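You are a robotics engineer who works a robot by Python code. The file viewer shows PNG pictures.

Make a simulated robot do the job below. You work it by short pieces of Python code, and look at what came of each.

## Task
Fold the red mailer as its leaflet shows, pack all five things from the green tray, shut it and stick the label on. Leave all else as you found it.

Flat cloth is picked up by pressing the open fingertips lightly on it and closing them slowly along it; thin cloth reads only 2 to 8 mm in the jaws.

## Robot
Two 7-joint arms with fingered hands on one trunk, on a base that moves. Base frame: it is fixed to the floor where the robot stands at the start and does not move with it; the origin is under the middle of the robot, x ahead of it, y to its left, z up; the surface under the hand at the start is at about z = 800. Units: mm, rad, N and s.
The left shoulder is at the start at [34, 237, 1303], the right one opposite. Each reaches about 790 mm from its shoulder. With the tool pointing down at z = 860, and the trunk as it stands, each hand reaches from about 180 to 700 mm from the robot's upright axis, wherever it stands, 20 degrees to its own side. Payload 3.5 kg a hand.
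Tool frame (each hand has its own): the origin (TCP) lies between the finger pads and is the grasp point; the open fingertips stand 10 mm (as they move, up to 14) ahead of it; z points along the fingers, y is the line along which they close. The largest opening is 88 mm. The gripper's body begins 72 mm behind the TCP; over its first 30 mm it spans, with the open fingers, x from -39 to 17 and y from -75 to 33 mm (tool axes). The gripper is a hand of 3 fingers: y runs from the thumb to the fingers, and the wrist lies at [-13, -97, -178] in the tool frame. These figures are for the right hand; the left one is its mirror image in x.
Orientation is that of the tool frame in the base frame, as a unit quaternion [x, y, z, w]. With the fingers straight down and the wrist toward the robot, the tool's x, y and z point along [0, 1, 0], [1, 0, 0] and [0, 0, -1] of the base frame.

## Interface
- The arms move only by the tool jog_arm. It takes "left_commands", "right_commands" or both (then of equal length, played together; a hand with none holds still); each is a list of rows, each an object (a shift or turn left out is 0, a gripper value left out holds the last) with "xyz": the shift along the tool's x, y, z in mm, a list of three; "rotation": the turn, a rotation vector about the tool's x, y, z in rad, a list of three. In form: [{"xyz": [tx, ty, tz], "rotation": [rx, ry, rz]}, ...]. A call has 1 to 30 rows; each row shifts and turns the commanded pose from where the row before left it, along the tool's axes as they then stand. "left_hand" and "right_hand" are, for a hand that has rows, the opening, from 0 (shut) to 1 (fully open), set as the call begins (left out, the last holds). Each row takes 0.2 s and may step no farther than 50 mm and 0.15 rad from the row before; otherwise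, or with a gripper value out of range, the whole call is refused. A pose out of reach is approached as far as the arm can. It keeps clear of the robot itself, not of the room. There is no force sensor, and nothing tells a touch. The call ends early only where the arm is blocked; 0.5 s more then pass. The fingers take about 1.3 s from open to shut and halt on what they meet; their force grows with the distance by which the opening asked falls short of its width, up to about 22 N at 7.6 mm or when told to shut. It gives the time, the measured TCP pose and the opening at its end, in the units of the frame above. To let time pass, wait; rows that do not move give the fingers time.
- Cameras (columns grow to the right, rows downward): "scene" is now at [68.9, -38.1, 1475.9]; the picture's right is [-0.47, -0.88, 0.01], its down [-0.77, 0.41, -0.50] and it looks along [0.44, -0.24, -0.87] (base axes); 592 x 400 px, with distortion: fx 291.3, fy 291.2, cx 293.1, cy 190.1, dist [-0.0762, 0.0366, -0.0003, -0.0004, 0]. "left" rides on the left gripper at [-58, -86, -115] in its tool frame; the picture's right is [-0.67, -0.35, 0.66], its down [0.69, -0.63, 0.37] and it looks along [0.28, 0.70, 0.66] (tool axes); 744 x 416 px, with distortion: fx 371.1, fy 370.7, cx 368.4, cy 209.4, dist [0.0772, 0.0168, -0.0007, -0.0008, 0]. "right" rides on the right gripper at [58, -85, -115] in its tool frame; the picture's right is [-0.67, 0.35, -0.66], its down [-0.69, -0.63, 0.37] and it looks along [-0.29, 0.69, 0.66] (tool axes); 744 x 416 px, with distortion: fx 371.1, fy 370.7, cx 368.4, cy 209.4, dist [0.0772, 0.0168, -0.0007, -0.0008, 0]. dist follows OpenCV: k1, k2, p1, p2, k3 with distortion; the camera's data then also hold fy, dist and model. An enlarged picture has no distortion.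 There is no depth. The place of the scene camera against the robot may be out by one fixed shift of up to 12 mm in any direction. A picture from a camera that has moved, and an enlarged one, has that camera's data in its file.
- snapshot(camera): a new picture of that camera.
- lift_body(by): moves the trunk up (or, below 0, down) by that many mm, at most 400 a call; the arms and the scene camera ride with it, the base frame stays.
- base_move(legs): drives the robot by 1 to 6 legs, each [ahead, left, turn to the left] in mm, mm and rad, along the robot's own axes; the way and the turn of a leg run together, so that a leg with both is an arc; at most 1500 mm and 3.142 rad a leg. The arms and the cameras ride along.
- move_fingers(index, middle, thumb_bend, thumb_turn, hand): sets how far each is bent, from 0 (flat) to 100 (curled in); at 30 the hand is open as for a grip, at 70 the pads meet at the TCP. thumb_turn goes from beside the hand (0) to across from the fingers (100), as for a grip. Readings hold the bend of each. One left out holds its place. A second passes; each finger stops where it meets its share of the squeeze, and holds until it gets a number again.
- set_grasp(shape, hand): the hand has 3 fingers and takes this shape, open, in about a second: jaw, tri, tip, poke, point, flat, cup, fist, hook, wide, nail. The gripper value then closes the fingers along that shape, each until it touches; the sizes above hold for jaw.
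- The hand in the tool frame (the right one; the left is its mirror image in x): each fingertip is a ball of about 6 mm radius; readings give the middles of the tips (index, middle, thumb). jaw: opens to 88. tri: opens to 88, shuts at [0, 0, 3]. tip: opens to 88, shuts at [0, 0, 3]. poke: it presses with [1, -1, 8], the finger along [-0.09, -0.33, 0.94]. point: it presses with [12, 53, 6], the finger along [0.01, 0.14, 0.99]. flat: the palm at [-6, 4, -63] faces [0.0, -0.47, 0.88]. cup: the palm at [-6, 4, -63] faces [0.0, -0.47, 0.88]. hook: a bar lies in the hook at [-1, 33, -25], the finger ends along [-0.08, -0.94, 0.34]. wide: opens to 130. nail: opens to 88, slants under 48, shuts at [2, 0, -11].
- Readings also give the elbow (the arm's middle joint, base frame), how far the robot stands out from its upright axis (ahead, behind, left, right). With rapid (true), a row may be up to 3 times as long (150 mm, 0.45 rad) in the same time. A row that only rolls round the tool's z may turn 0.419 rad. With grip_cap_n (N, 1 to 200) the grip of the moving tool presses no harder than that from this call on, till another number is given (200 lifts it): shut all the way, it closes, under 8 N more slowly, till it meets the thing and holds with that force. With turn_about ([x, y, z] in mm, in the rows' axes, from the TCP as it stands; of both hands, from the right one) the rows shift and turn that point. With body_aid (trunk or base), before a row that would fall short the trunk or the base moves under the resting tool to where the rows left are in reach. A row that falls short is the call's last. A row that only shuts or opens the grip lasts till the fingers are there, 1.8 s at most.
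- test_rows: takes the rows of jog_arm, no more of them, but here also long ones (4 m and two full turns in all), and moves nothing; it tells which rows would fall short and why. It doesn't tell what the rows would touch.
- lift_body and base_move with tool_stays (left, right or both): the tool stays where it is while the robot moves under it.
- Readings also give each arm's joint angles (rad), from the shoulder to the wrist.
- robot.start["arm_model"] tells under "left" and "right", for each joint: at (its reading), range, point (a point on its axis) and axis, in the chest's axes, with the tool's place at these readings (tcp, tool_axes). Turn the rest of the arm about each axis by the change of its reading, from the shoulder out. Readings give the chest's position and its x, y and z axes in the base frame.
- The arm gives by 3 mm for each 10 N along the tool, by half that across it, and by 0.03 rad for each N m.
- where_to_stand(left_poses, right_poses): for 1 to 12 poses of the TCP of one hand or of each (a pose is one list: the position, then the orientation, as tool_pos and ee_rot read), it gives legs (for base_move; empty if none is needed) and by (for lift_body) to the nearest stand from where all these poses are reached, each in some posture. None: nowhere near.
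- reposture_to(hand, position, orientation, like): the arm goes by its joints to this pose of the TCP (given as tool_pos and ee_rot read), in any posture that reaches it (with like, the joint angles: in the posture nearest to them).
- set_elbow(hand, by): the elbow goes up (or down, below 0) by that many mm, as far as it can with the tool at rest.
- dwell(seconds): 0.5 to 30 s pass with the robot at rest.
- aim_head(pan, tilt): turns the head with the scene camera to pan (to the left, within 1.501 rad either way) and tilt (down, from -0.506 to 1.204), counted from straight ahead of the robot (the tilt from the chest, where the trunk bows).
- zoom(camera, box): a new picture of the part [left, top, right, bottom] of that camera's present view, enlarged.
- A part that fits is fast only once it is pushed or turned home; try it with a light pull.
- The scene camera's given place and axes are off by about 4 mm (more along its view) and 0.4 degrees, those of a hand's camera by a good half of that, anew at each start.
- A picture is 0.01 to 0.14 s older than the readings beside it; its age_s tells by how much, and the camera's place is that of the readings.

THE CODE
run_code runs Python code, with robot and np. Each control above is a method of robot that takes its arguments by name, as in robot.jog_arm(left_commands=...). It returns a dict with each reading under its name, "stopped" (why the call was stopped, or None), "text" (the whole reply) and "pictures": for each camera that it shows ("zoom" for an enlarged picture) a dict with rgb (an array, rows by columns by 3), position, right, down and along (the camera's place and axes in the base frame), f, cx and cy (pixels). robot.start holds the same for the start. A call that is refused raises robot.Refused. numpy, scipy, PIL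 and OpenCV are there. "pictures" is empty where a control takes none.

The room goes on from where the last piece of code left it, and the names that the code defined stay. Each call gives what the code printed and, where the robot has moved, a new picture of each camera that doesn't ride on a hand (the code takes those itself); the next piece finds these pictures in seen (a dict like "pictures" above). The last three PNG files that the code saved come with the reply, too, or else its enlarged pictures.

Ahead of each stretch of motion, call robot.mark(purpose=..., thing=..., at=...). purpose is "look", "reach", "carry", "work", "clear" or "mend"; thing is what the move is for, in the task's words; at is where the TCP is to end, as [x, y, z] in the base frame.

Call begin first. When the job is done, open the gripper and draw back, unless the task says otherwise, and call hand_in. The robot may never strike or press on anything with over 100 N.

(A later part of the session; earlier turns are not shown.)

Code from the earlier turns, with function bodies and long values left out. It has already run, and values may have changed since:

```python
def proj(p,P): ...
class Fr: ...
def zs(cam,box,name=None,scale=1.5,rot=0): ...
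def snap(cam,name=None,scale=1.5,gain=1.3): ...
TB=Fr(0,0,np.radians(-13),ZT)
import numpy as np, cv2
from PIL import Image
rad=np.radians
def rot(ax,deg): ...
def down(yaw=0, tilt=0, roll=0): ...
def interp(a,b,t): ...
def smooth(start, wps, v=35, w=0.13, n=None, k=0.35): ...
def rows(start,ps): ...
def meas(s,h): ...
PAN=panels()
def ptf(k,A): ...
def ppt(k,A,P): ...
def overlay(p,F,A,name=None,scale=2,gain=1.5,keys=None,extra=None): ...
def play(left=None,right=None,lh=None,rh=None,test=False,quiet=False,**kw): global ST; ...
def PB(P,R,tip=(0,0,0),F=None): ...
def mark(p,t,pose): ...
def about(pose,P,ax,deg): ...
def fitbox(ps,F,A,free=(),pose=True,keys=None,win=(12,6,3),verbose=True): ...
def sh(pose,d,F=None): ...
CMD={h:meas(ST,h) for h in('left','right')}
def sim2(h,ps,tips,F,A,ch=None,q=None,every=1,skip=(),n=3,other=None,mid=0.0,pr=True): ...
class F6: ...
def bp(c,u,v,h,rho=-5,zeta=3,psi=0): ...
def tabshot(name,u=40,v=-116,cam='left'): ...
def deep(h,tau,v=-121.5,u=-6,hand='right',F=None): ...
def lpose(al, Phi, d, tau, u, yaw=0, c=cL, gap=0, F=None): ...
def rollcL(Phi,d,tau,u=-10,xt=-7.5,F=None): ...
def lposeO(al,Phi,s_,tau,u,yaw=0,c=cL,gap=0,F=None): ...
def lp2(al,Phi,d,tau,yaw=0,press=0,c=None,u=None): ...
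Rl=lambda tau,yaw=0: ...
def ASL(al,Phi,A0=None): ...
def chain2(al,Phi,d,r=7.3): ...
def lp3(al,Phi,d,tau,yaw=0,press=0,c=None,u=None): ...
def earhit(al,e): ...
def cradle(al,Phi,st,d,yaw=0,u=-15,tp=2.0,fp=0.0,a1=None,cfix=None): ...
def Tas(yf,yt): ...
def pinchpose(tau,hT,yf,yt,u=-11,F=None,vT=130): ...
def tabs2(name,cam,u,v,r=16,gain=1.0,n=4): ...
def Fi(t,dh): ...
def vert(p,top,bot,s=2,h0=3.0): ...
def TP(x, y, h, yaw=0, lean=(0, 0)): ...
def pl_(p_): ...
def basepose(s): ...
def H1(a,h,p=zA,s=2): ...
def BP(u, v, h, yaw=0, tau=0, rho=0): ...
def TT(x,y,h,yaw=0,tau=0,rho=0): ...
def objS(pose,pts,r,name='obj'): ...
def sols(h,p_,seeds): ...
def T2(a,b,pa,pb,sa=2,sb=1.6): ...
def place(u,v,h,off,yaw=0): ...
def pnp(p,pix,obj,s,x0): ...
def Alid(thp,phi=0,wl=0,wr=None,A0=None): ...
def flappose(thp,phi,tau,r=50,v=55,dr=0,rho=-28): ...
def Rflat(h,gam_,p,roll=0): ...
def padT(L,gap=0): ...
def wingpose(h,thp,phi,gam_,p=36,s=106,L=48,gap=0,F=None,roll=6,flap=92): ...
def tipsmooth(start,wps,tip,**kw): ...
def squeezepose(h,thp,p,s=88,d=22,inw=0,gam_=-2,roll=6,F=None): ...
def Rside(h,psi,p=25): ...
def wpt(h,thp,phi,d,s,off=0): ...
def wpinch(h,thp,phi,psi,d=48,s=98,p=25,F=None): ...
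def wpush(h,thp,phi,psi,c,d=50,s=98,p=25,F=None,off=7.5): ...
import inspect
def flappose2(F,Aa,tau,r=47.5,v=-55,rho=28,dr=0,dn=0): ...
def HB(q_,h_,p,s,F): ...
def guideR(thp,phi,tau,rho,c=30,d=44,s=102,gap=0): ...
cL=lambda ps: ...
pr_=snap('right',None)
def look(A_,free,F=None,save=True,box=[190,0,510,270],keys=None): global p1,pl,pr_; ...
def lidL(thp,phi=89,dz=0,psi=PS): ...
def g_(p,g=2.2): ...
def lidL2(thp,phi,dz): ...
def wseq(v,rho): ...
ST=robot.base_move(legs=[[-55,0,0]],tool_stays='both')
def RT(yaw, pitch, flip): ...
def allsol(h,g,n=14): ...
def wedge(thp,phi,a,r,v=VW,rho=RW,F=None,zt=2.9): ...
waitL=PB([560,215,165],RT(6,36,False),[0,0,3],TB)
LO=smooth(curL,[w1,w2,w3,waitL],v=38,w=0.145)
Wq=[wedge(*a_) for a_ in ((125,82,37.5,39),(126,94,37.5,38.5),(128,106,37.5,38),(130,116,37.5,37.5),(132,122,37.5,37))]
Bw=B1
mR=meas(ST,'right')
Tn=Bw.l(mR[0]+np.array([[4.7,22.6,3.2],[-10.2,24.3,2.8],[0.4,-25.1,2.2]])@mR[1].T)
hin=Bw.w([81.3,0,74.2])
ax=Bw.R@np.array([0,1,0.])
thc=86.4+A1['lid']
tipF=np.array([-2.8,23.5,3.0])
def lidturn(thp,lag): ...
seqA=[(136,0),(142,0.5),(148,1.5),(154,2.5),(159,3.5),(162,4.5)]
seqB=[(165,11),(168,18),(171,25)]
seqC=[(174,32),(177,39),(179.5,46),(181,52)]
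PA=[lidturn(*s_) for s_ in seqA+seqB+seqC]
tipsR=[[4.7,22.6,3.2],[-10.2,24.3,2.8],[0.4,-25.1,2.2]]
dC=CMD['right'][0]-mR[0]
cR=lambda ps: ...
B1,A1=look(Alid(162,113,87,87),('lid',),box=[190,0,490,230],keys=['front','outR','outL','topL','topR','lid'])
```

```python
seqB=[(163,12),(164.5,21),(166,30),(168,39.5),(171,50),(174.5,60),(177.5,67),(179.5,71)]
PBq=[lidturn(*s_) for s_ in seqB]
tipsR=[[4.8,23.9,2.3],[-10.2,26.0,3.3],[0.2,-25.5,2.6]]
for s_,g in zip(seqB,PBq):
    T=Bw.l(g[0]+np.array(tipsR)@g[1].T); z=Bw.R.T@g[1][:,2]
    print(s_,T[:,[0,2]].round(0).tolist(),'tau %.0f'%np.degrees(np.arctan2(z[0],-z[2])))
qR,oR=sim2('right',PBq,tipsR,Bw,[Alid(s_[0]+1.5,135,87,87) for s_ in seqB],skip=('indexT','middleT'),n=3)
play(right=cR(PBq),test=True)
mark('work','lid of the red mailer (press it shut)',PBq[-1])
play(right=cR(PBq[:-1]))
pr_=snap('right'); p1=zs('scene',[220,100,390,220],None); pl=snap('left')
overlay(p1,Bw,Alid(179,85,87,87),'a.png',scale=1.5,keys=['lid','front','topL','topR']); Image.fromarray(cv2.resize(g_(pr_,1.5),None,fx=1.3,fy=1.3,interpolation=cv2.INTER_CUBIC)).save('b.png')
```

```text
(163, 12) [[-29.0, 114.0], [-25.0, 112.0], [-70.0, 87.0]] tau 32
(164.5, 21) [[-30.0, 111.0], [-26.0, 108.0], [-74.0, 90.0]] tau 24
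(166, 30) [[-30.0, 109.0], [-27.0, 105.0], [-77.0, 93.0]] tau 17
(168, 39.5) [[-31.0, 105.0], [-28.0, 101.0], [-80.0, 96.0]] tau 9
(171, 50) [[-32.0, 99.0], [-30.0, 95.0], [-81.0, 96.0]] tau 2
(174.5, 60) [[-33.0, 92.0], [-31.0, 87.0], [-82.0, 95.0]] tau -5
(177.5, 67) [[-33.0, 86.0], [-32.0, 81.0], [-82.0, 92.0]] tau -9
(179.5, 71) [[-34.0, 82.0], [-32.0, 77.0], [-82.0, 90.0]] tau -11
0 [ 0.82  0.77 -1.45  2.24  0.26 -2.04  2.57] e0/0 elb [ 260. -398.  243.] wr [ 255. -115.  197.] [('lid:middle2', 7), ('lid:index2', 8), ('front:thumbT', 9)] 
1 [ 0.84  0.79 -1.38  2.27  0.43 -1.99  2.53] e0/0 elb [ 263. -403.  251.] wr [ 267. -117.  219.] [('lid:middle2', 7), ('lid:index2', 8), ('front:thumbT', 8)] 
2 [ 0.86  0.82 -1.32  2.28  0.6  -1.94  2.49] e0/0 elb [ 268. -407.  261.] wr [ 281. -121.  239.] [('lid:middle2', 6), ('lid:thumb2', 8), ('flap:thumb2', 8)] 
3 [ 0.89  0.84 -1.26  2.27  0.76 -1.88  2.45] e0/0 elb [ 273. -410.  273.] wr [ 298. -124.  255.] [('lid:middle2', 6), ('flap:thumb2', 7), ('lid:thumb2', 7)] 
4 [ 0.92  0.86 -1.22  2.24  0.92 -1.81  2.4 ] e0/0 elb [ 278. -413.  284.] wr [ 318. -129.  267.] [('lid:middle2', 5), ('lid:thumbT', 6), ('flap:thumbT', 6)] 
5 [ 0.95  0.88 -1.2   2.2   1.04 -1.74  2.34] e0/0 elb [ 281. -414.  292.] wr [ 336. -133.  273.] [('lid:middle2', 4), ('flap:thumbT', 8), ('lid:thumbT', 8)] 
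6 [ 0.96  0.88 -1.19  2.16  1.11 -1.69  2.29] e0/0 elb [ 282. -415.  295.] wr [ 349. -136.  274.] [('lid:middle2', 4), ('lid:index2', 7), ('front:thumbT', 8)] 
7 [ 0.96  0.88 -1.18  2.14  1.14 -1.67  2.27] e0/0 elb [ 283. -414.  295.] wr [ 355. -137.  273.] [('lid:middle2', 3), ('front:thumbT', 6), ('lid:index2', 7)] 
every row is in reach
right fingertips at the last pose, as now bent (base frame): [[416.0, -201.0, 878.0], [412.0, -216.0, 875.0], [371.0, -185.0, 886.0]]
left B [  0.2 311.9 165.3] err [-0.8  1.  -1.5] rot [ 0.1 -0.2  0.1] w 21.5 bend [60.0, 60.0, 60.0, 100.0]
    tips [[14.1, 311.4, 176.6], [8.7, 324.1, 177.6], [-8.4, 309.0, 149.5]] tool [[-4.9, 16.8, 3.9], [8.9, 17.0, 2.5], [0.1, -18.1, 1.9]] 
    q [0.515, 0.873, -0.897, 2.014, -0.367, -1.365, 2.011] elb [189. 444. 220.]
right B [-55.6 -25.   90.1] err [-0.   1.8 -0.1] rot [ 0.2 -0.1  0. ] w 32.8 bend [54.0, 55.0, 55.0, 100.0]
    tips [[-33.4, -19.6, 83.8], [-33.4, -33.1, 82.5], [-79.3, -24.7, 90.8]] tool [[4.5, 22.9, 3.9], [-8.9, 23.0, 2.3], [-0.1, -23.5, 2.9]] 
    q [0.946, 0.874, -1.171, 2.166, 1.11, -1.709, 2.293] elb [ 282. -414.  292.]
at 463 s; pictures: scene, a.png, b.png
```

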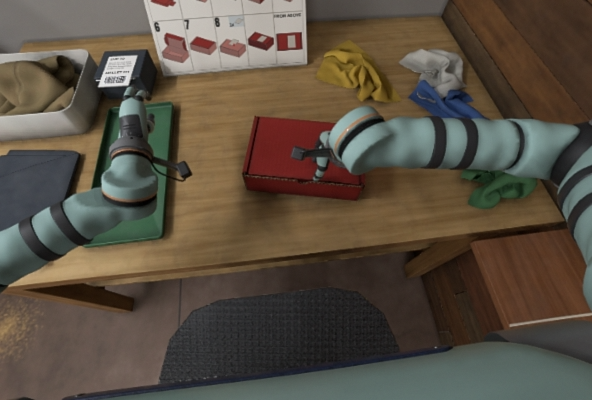

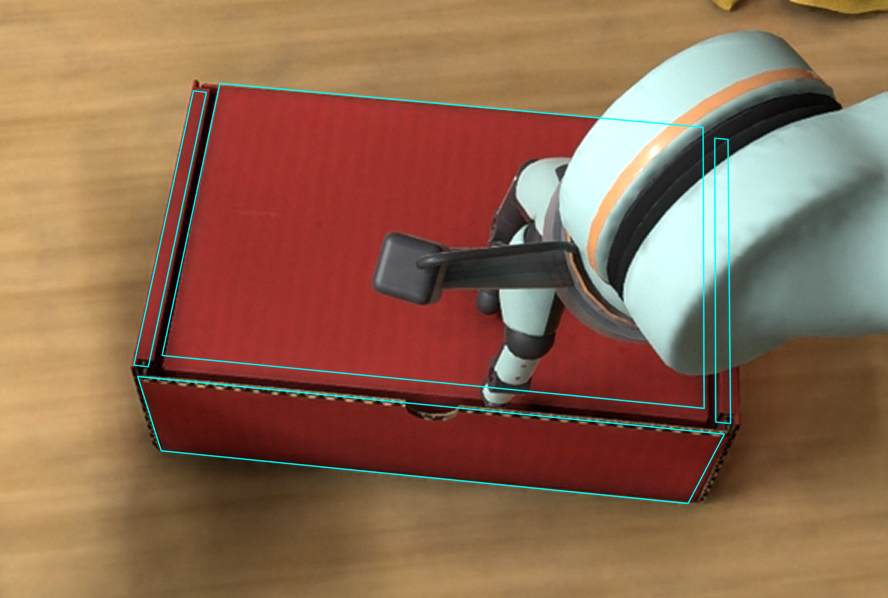

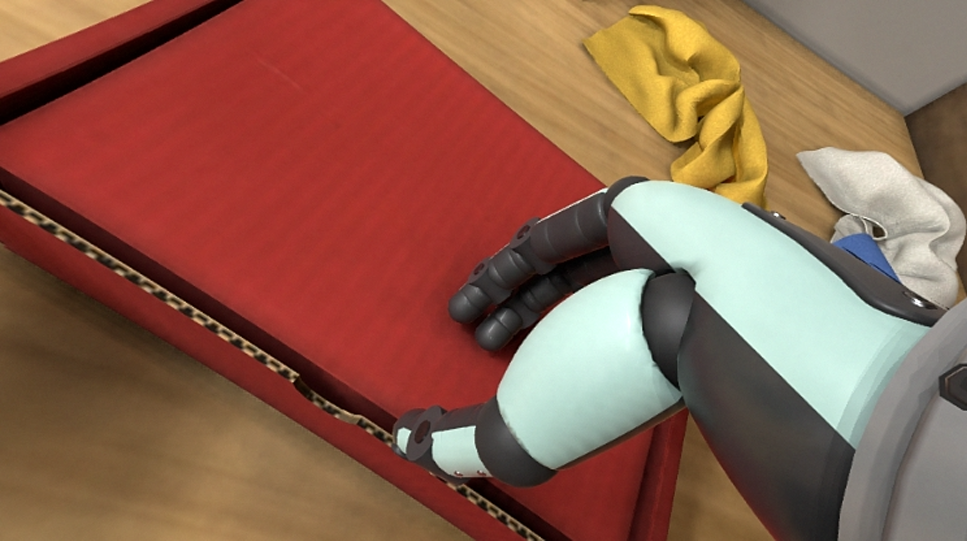

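```python
cur=CMD['right']
home=(cur[0]+np.array([0,0,-3.5]),cur[1])
mark('work','lid of the red mailer (press it home)',home)
play(right=[home,home])
pr0=snap('right'); p0=zs('scene',[220,100,390,220],None)
up=[(home[0]+np.array([0,0,z]),home[1]) for z in (4,10,18)]
mark('clear','lid of the red mailer',up[-1])
play(right=up)
pr_=snap('right'); p1=zs('scene',[220,100,390,220],None)
Image.fromarray(np.hstack([g_(p0,1.5),g_(p1,1.5)])).save('a.png'); Image.fromarray(cv2.resize(g_(pr0,1.5),None,fx=1.2,fy=1.2,interpolation=cv2.INTER_CUBIC)).save('b.png'); Image.fromarray(cv2.resize(g_(pr_,1.5),None,fx=1.2,fy=1.2,interpolation=cv2.INTER_CUBIC)).save('c.png')
```

```text
left B [ -0.1 312.  165.4] err [-1.1  1.2 -1.4] rot [-0.  -0.2 -0.1] w 21.5 bend [60.0, 60.0, 60.0, 100.0]
    tips [[13.8, 311.6, 176.8], [8.4, 324.3, 177.7], [-8.7, 309.2, 149.6]] tool [[-4.9, 16.8, 3.9], [8.9, 17.0, 2.5], [0.1, -18.1, 1.9]] 
    q [0.515, 0.873, -0.897, 2.014, -0.368, -1.365, 2.011] elb [189. 444. 220.]
right B [-54.8 -26.9  89.4] err [ 0.8 -0.1  2.7] rot [ 0.1 -0.4  0.1] w 33.9 bend [54.0, 56.0, 55.0, 100.0]
    tips [[-32.6, -21.5, 83.3], [-33.3, -34.7, 82.0], [-78.5, -26.6, 90.0]] tool [[4.5, 22.9, 3.9], [-8.7, 22.3, 2.4], [-0.1, -23.5, 2.9]] 
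    q [0.942, 0.873, -1.173, 2.162, 1.1, -1.705, 2.288] elb [ 278. -420.  291.]
left B [  0.2 311.9 165.3] err [-0.9  1.1 -1.5] rot [ 0.1 -0.2  0.1] w 21.5 bend [60.0, 60.0, 60.0, 100.0]
    tips [[14.0, 311.5, 176.6], [8.6, 324.2, 177.6], [-8.4, 309.1, 149.5]] tool [[-4.9, 16.8, 3.9], [8.9, 17.0, 2.5], [0.1, -18.1, 1.9]] 
    q [0.515, 0.873, -0.897, 2.014, -0.367, -1.365, 2.011] elb [189. 444. 220.]
right B [-54.9 -27.2 103.5] err [ 0.7 -0.4 -1.2] rot [ 0.1 -0.2 -0. ] w 34.0 bend [54.0, 54.0, 55.0, 100.0]
    tips [[-32.7, -21.9, 97.3], [-32.8, -35.0, 95.0], [-78.5, -26.9, 104.2]] tool [[4.5, 22.9, 3.9], [-8.8, 23.1, 3.3], [-0.1, -23.5, 2.9]] 
    q [0.969, 0.887, -1.155, 2.192, 1.159, -1.74, 2.309] elb [ 282. -418.  299.]
at 464 s; pictures: scene, a.png, b.png, c.png
```

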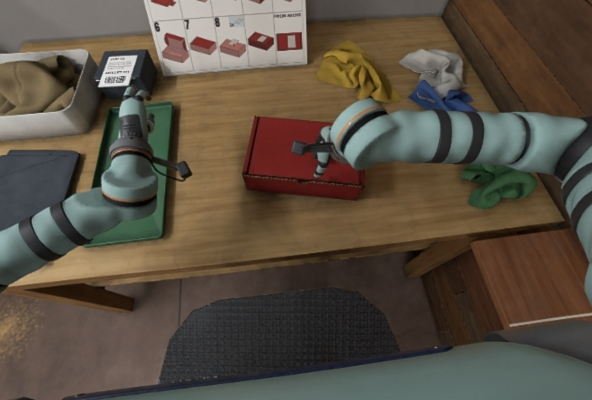

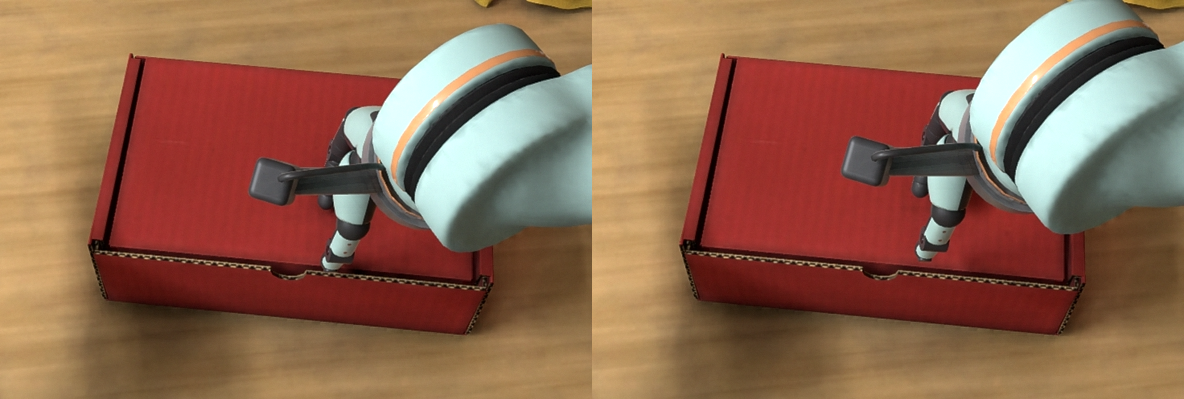

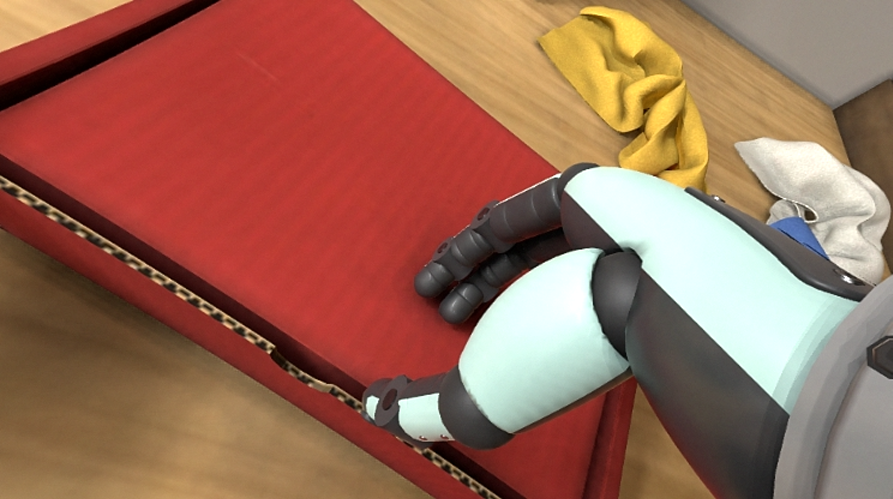

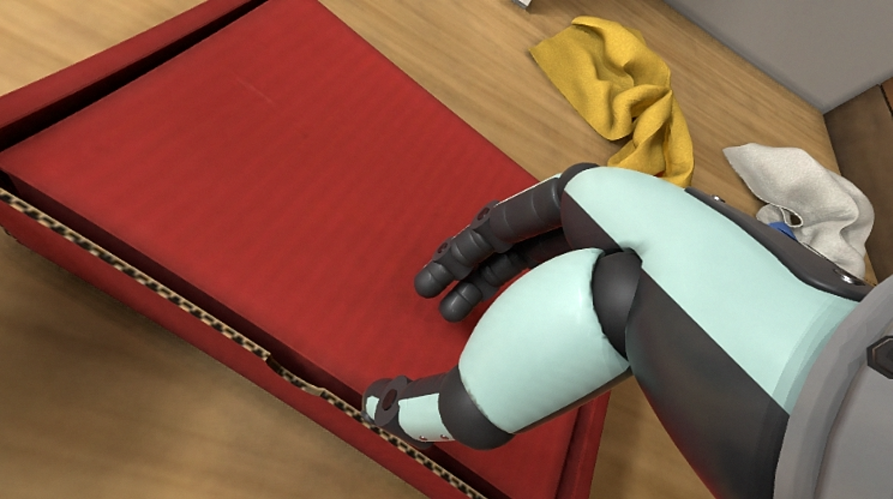

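```python
za=zs('scene',[215,20,310,72],None); Image.fromarray(cv2.resize(g_(za,1.15),None,fx=1.9,fy=1.9,interpolation=cv2.INTER_CUBIC)).save('a.png')
zb=zs('left',[620,90,744,230],None); Image.fromarray(cv2.resize(g_(zb,1.15),None,fx=1.5,fy=1.5,interpolation=cv2.INTER_CUBIC)).save('b.png')
try:
    zc=pr_keep
except: pass
```

```text
at 464 s; pictures: a.png, b.png
```

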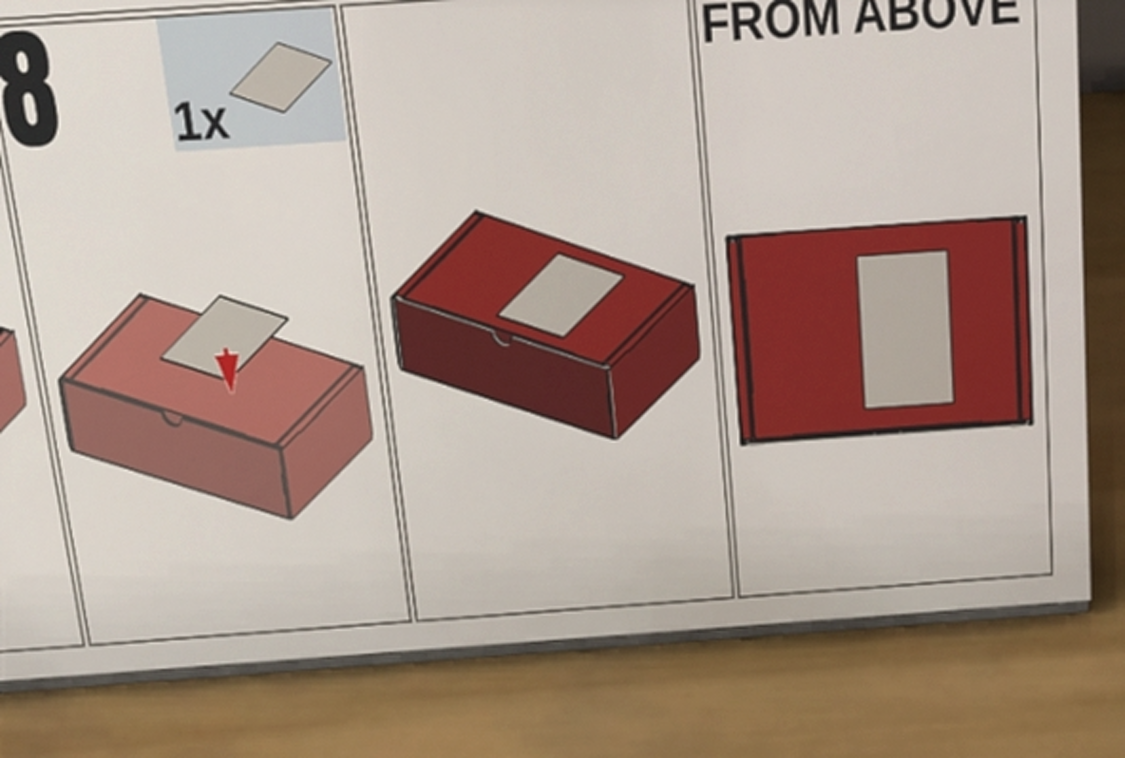

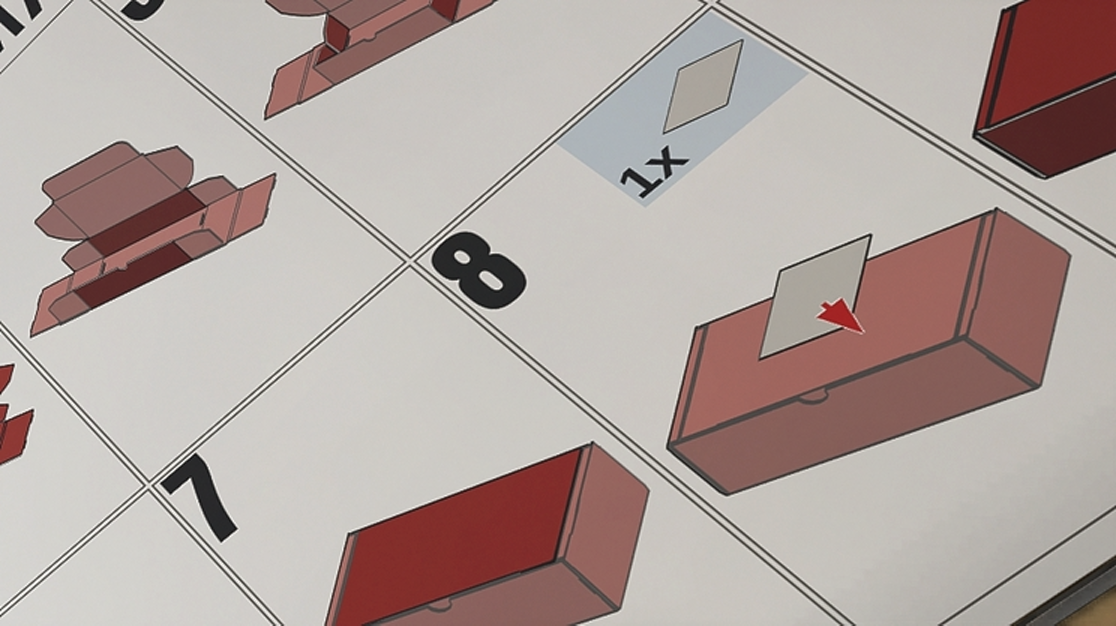

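```python
Hh=cv2.getPerspectiveTransform(np.float32([[727,237],[1026,216.5],[1032,423],[742.5,443.5]]),np.float32([[1,1],[1,-1],[-1,-1],[-1,1]]))
Lq=cv2.perspectiveTransform(np.float32([[[857,256],[947,250],[954,402],[865,409]]]),Hh)[0]; print(Lq, Lq.mean(0), np.ptp(Lq,axis=0))
print('lid polygon',PAN['lid'][:,:2].round(1).tolist(), 'outR',np.ptp(PAN['front'][:,1]))
Bc,Ac=fitbox([p1,pr_],Bw,Alid(179.5,88,87,87),free=(),keys=['front','outR','outL','topL','topR','back','lid'],win=(5,3,2))
Bc2,_=fitbox([p1],Bw,Alid(179.5,88,87,87),free=(),keys=['front','outR','outL','topL','topR','back','lid'],win=(5,3,2))
overlay(p1,Bc2,Ac,'a.png',scale=1.7,keys=['lid','front','topL','topR'])
zsn=zs('scene',[75,40,165,110],None); zl=zs('left',[370,285,540,416],None)
Image.fromarray(cv2.resize(g_(zsn,1.2),None,fx=1.6,fy=1.6,interpolation=cv2.INTER_CUBIC)).save('b.png'); Image.fromarray(cv2.resize(g_(zl,1.2),None,fx=1.5,fy=1.5,interpolation=cv2.INTER_CUBIC)).save('c.png')
```

```text
[[ 0.738  0.142]
 [ 0.736 -0.463]
 [-0.737 -0.467]
 [-0.744  0.145]] [-0.002 -0.161] [1.482 0.613]
lid polygon [[149.9, -112.1], [300.5, -112.1], [300.5, 112.1], [149.9, 112.1]] outR 241.2
fit n 377 med 0.94 TB [487.2 -87.6] ang -12.21 {}
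fit n 224 med 0.55 TB [488.3 -87.9] ang -12.14 {}
at 464 s; pictures: a.png, b.png, c.png
```

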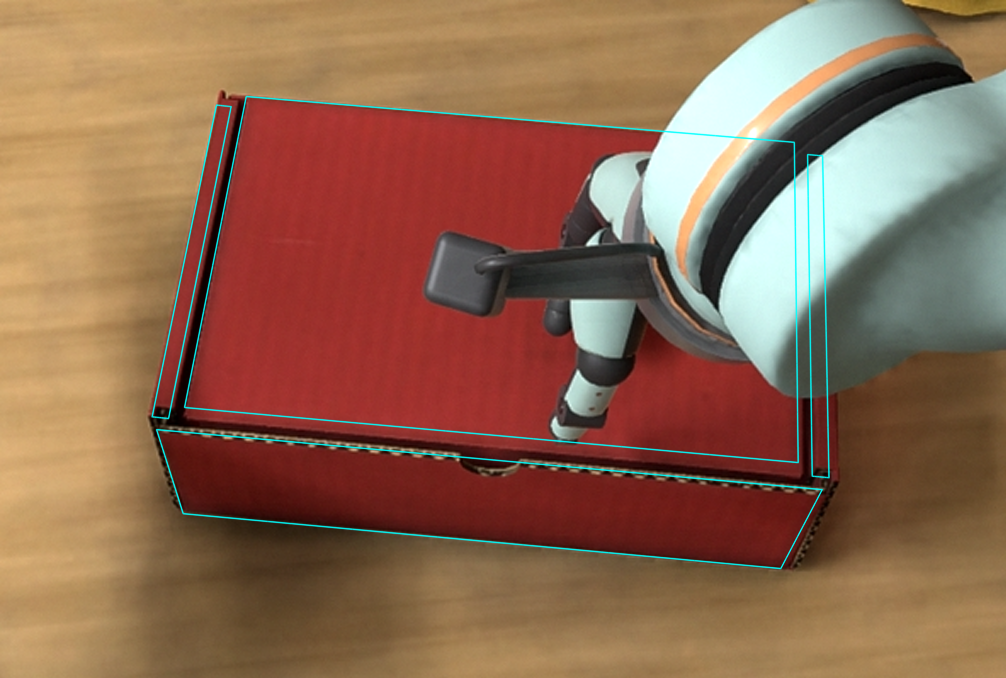

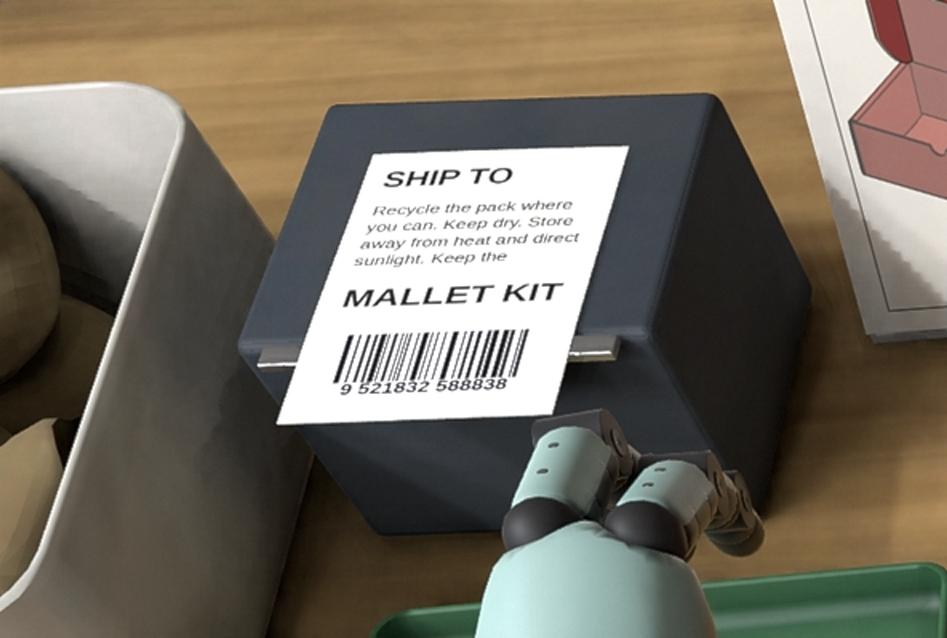

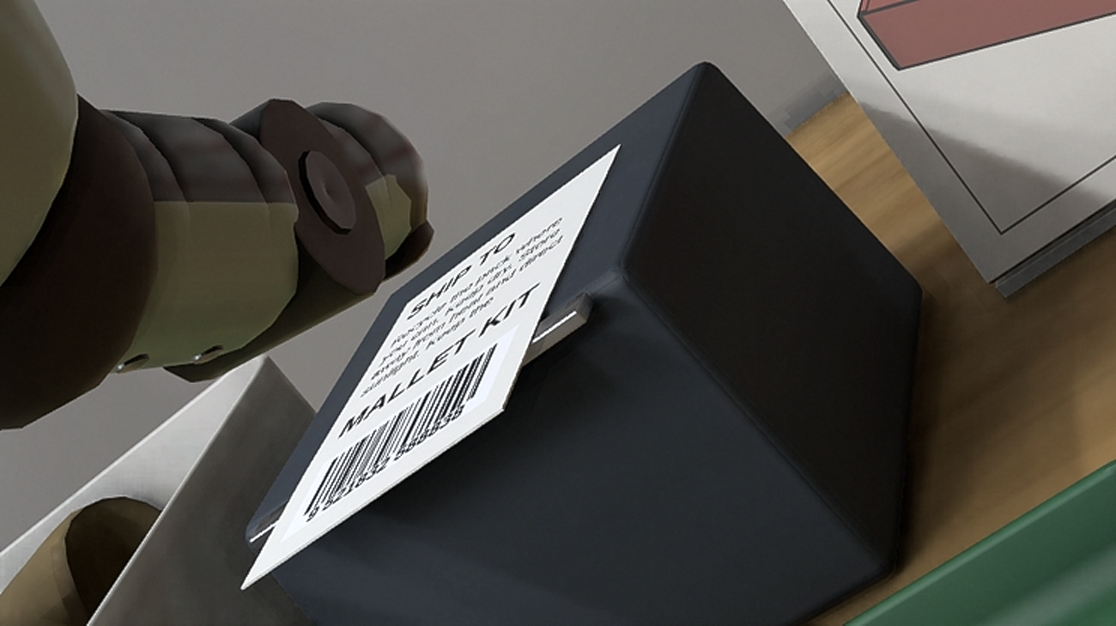

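```python
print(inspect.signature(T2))
pts={'fr':((629,146),(621,144)),'nr':((552,414),(503,412)),'nl':((276,424),(242,588)),'barR':((617,359),(587,320)),'barL':((259,367),(252,542))}
LB={}
for k,(a_,b_) in pts.items():
    r=T2(a_,b_,zsn,zl,1.6,1.5); print(k,r)
```

```text
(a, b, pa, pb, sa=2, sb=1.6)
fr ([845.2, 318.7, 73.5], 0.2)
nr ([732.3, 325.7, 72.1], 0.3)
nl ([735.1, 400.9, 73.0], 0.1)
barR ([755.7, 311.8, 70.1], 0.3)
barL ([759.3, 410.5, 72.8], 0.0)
at 464 s; pictures: none, as the robot has not moved
```

```python
B=Bw=Fr(*( (Bc.o[:2]+Bc2.o[:2])/2 ),(Bc.a+Bc2.a)/2,Bc.o[2])
LE=np.array([733.7,363.3,72.5]); LY=-3.0; lx=np.array([np.cos(rad(LY)),np.sin(rad(LY)),0])
def labpose(depth,yaw,pitch,dz=0): return PB(LE+lx*depth+[0,0,dz],RT(yaw,pitch,False),[0,0,2.8],TB)
curL=meas(ST,'left')
for yaw,pitch in ((-3,33),(5,33),(10,33),(5,38),(12,30)):
    g=labpose(13,yaw,pitch); pre=labpose(-22,yaw,pitch)
    P=smooth(curL,[pre,g],v=40,w=0.14); print((yaw,pitch),len(P)); 
    s=robot.test_rows(left_commands=rows(curL,P)); print('   ',s['text'].split('\n')[0])
from scipy.spatial.transform import Rotation as Rot
def P7(g): return [float(x) for x in np.r_[g[0],Rot.from_matrix(g[1]).as_quat()]]
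s=robot.where_to_stand(left_poses=[P7(labpose(13,3,33)),P7(PB([-45,-20,112],RT(6,20,False),[0,0,3],Bw))]); print(s['text'])
```

```text
(-3, 33) 8
    every row is in reach
(5, 33) 8
    every row is in reach
(10, 33) 8
    every row is in reach
(5, 38) 8
    every row is in reach
(12, 30) 8
    every row is in reach
legs: []
by: -200.0
at 464 s; pictures: scene
```

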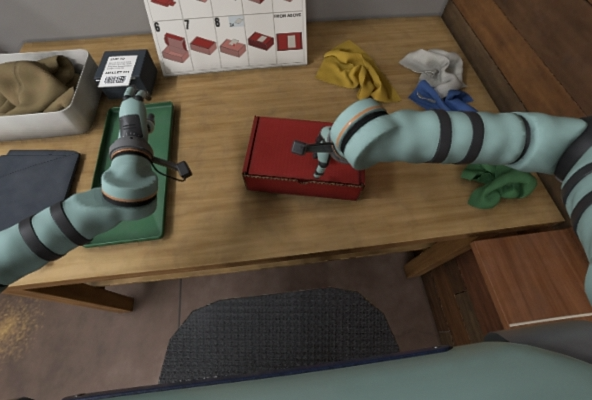

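```python
curR=CMD['right']
def pressR(u,v,h,yaw=35,tau=8,rho=10): return PB([u,v,h],down(yaw)@rot([1,0,0],-tau)@rot([0,1,0],rho),[0,0,3.0],Bw)
waitR=pressR(45,-135,150)
RWt=smooth(curR,[(Bw.w([-20,-70,135]),interp(curR,waitR,0.4)[1]),waitR],v=40,w=0.14); print(len(RWt))
for yaw,pitch,tilt in ((-3,33,20),(-3,33,30),(-12,35,25),(5,33,25)):
    g=labpose(13,yaw,pitch); pre=labpose(-22,yaw,pitch)
    P=[pre,g]
    pl_=PB([3.5+56.5-100*np.cos(rad(tilt)),-20,77+100*np.sin(rad(tilt))],RT(yaw+3,tilt,False),[0,0,2.8],Bw)
    up_=labpose(-10,yaw,pitch,70); ov=sh(pl_,[0,20,45])
    P=[interp(curL,pre,0.5),pre,g,up_,interp(up_,ov,0.33),interp(up_,ov,0.66),ov,pl_]
    Rr=[RWt[len(RWt)//2],waitR]+[waitR]*6
    s=robot.test_rows(left_commands=rows(curL,P),right_commands=rows(curR,Rr)); print((yaw,pitch,tilt),s['text'].split('\n')[0])
print(ST['text'])
```

```text
6
(-3, 33, 20) every row is in reach
(-3, 33, 30) every row is in reach
(-12, 35, 25) left hand would fall short: row 3 (row 3: the arm is stretched; short by 13.0 mm and 0.0 rad; another posture of the arm reaches the last pose; with body_aid the robot looks for a place from which the rows are in reach)
(5, 33, 25) every row is in reach
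time_s: 464.3
left_tool_pos: [591.3, 85.2, 963.3]
left_ee_rot: [0.666, 0.59, 0.302, 0.341]
left_width: 21.5
left_shape: wide
left_bend: [60.0, 60.0, 60.0, 100.0]
left_fingertips: [[-4.9, 16.8, 3.9], [8.9, 17.0, 2.5], [0.1, -18.1, 1.9]]
left_joint angles: [0.515, 0.873, -0.897, 2.014, -0.367, -1.365, 2.011]
left_elbow: [284.3, 390.0, 1018.0]
right_tool_pos: [394.8, -196.7, 901.5]
right_ee_rot: [0.842, 0.524, 0.051, -0.121]
right_width: 34.0
right_shape: jaw
right_bend: [54.0, 54.0, 55.0, 100.0]
right_fingertips: [[4.5, 22.9, 3.9], [-8.8, 23.1, 3.3], [-0.1, -23.5, 2.9]]
right_joint angles: [0.969, 0.887, -1.155, 2.192, 1.159, -1.74, 2.309]
right_elbow: [180.3, -470.8, 1097.0]
right joints allow a turn about the tool's z of: [0.524, -1.047]
trunk travel left (down, up): [-278.0, 177.0]
robot x, y, heading: [13.6, -3.6, -0.227]
stands out: [563.0, 264.0, 515.0, 480.0]
chest position: [11.9, -2.5, 1201.2]
chest axes: [[0.9706, -0.2246, -0.0863], [0.2254, 0.9743, -0.0002], [0.0841, -0.0192, 0.9963]]
head pan, tilt: [-0.12, 1.0]
at 464 s; pictures: scene
```

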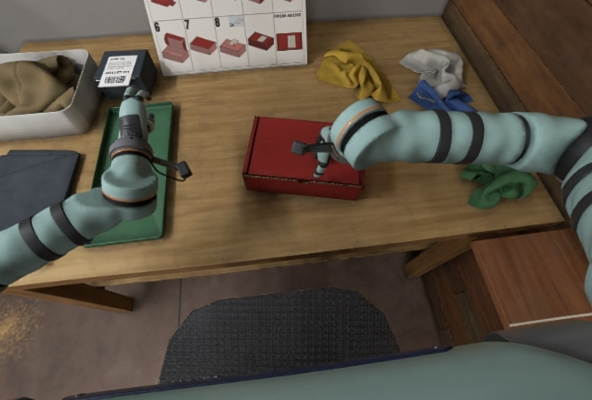

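```python
YW,PT=2,33
CMD['left']=meas(ST,'left'); curL=CMD['left']
gLab=labpose(13,YW,PT); pre=labpose(-22,YW,PT)
LP=smooth(curL,[labpose(-62,YW,PT,16),pre],v=38,w=0.14); print([TB.l(p[0]).round(0).tolist() for p in LP])
play(left=LP+[gLab],right=RWt,test=True)
mark('reach','label',gLab)
play(left=LP,right=RWt,lh=(33-13)/131,rh=0.02)
m=meas(ST,'left'); print(TB.l(m[0]),TB.l(pre[0]))
pl=snap('left','a.png',1.3); zsn=zs('scene',[75,40,185,125],'b.png',1.5)
```

```text
[[568.0, 231.0, 158.0], [587.0, 257.0, 145.0], [607.0, 282.0, 132.0], [626.0, 308.0, 119.0], [645.0, 333.0, 107.0], [666.0, 356.0, 93.0], [695.0, 365.0, 80.0], [709.0, 364.0, 74.0]]
every row is in reach
left fingertips at the last pose, as now bent (base frame): [[818.0, 179.0, 884.0], [820.0, 193.0, 884.0], [798.0, 188.0, 855.0]]
right fingertips at the last pose, as now bent (base frame): [[460.0, -329.0, 951.0], [462.0, -342.0, 949.0], [415.0, -342.0, 944.0]]
left B [120.5 488.1  74.1] err [-0.8 -0.6  0.1] rot [-0.2  0.1  0.1] w 20.4 bend [60.0, 61.0, 60.0, 100.0]
    tips [[133.3, 485.9, 86.2], [129.5, 499.9, 85.5], [112.9, 486.6, 58.7]] tool [[-5.4, 16.6, 3.3], [9.1, 15.9, 3.5], [0.4, -17.1, 2.0]] 
    q [0.787, 0.761, -1.056, 0.88, -1.237, -0.749, 2.946] elb [260. 403. 242.]
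right B [  45.4 -136.   151.8] err [ 0.5 -0.3 -1.1] rot [ 0.2  0.3 -0.3] w 0.5 bend [68.0, 69.0, 70.0, 100.0]
    tips [[49.0, -127.9, 149.9], [56.9, -137.8, 148.9], [39.8, -139.0, 147.9]] tool [[4.0, 7.2, 3.7], [-8.6, 7.9, 2.5], [0.2, -6.8, 3.1]] 
    q [0.916, 1.381, -1.075, 2.018, 1.213, -0.661, 0.904] elb [ 204. -507.  385.]
[708.476 364.002  74.1  ] [709.383 364.369  74.025]
at 466 s; pictures: scene, a.png, b.png
```

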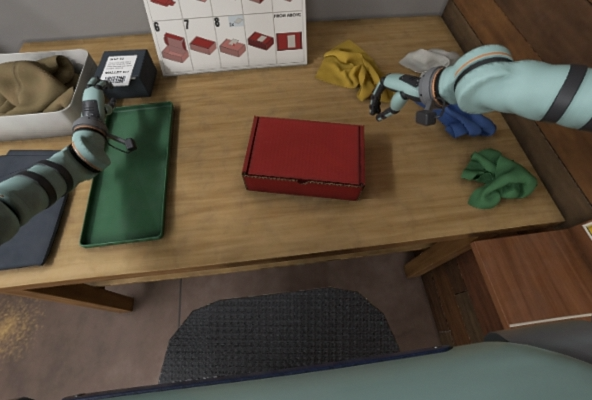

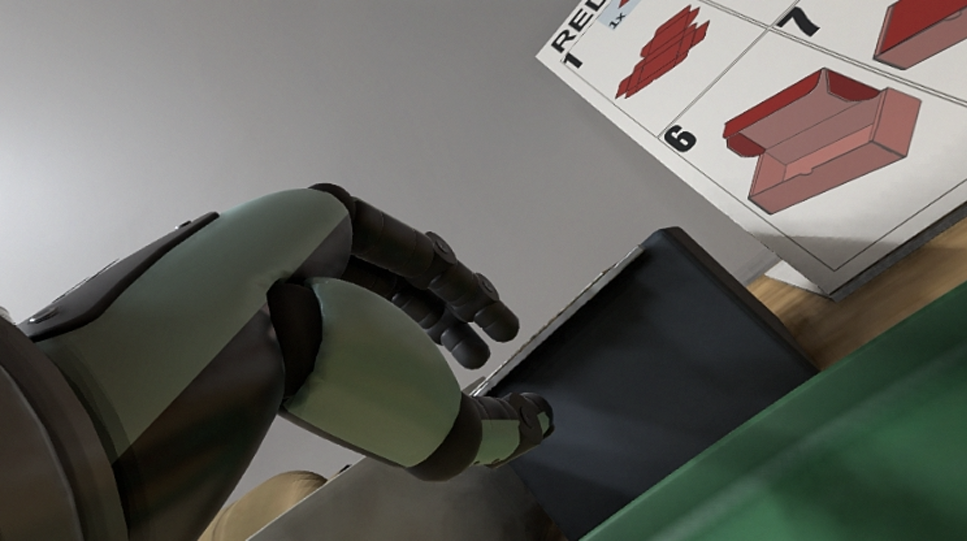

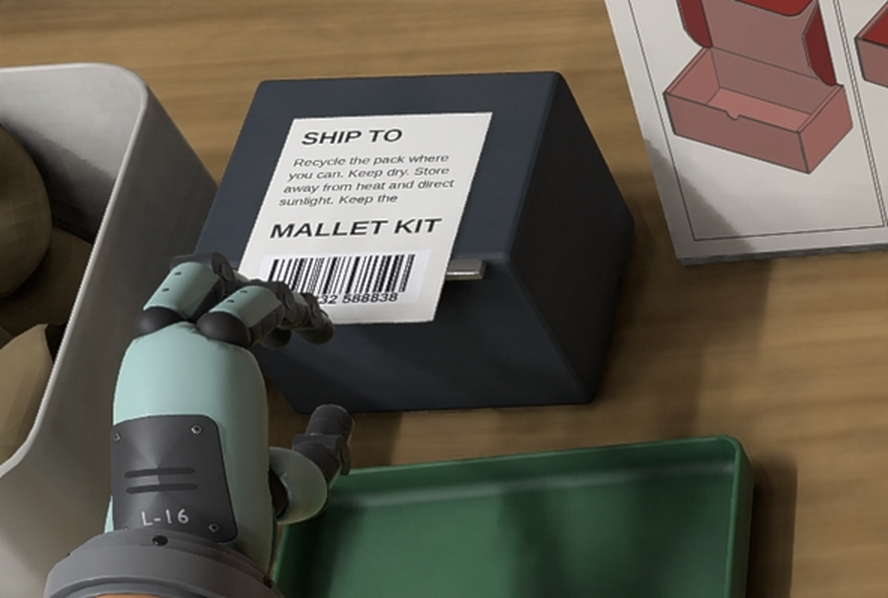

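```python
zl=zs('left',[330,160,560,340],None)
im=cv2.resize(g_(zl,1.8),None,fx=1.6,fy=1.6,interpolation=cv2.INTER_CUBIC)
for P_ in ([732.3,325.7,72.1],[735.1,400.9,73.0],[733.7,363.3,72.5],[755.7,311.8,70.1]):
    uv=(proj(zl,TB.w(P_))[0]+0.5)*1.6-0.5; cv2.circle(im,tuple(uv.astype(int)),4,(0,255,0),1)
Image.fromarray(im).save('a.png')
```

```text
at 466 s; pictures: a.png
```

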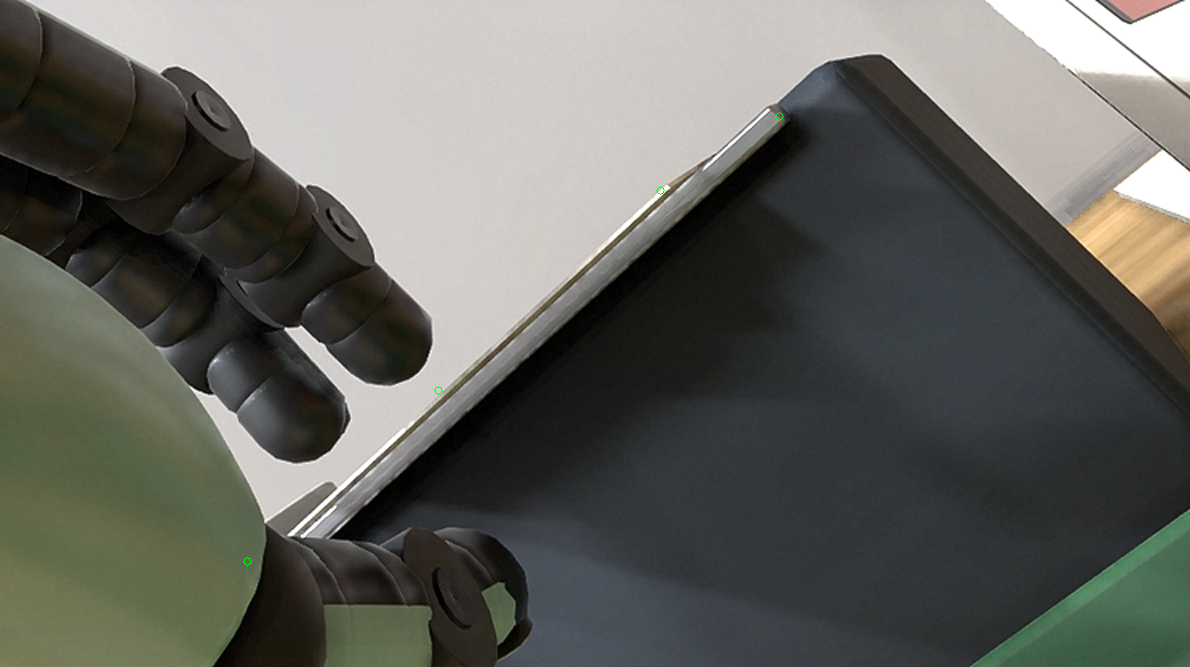

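```python
gLab=labpose(13.8,YW,PT,-0.3)
play(left=[interp(pre,gLab,0.62),gLab],quiet=True)
play(left=[gLab],lh=0)
m=meas(ST,'left'); print(TB.l(m[0]))
zl=zs('left',[330,160,600,370],None); Image.fromarray(cv2.resize(g_(zl,1.7),None,fx=1.4,fy=1.4,interpolation=cv2.INTER_CUBIC)).save('a.png'); zsn=zs('scene',[75,40,185,125],'b.png',1.5)
```

```text
left B [135.7 490.   75.8] err [-20.9  -4.4   2.1] rot [-0.2 -0.1 -0.1] w 4.3 bend [70.0, 68.0, 73.0, 100.0]
    tips [[143.6, 485.5, 79.6], [141.2, 500.9, 82.1], [135.7, 490.1, 74.6]] tool [[-6.3, 6.7, 3.4], [9.2, 9.6, 3.2], [0.1, -1.0, 0.7]] 
    q [0.777, 0.663, -0.86, 0.75, -1.524, -0.637, 3.009] elb [266. 380. 228.]
right B [  45.3 -136.1  151.6] err [ 0.3 -0.4 -1.3] rot [ 0.2  0.4 -0.4] w 0.5 bend [69.0, 69.0, 70.0, 100.0]
    tips [[48.8, -128.0, 149.7], [56.7, -137.9, 148.7], [39.6, -139.0, 147.7]] tool [[4.0, 7.2, 3.7], [-8.6, 7.9, 2.5], [0.2, -6.8, 3.1]] 
    q [0.915, 1.379, -1.077, 2.016, 1.213, -0.66, 0.902] elb [ 203. -507.  386.]
[723.781 362.609  75.8  ]
at 469 s; pictures: scene, a.png, b.png
```

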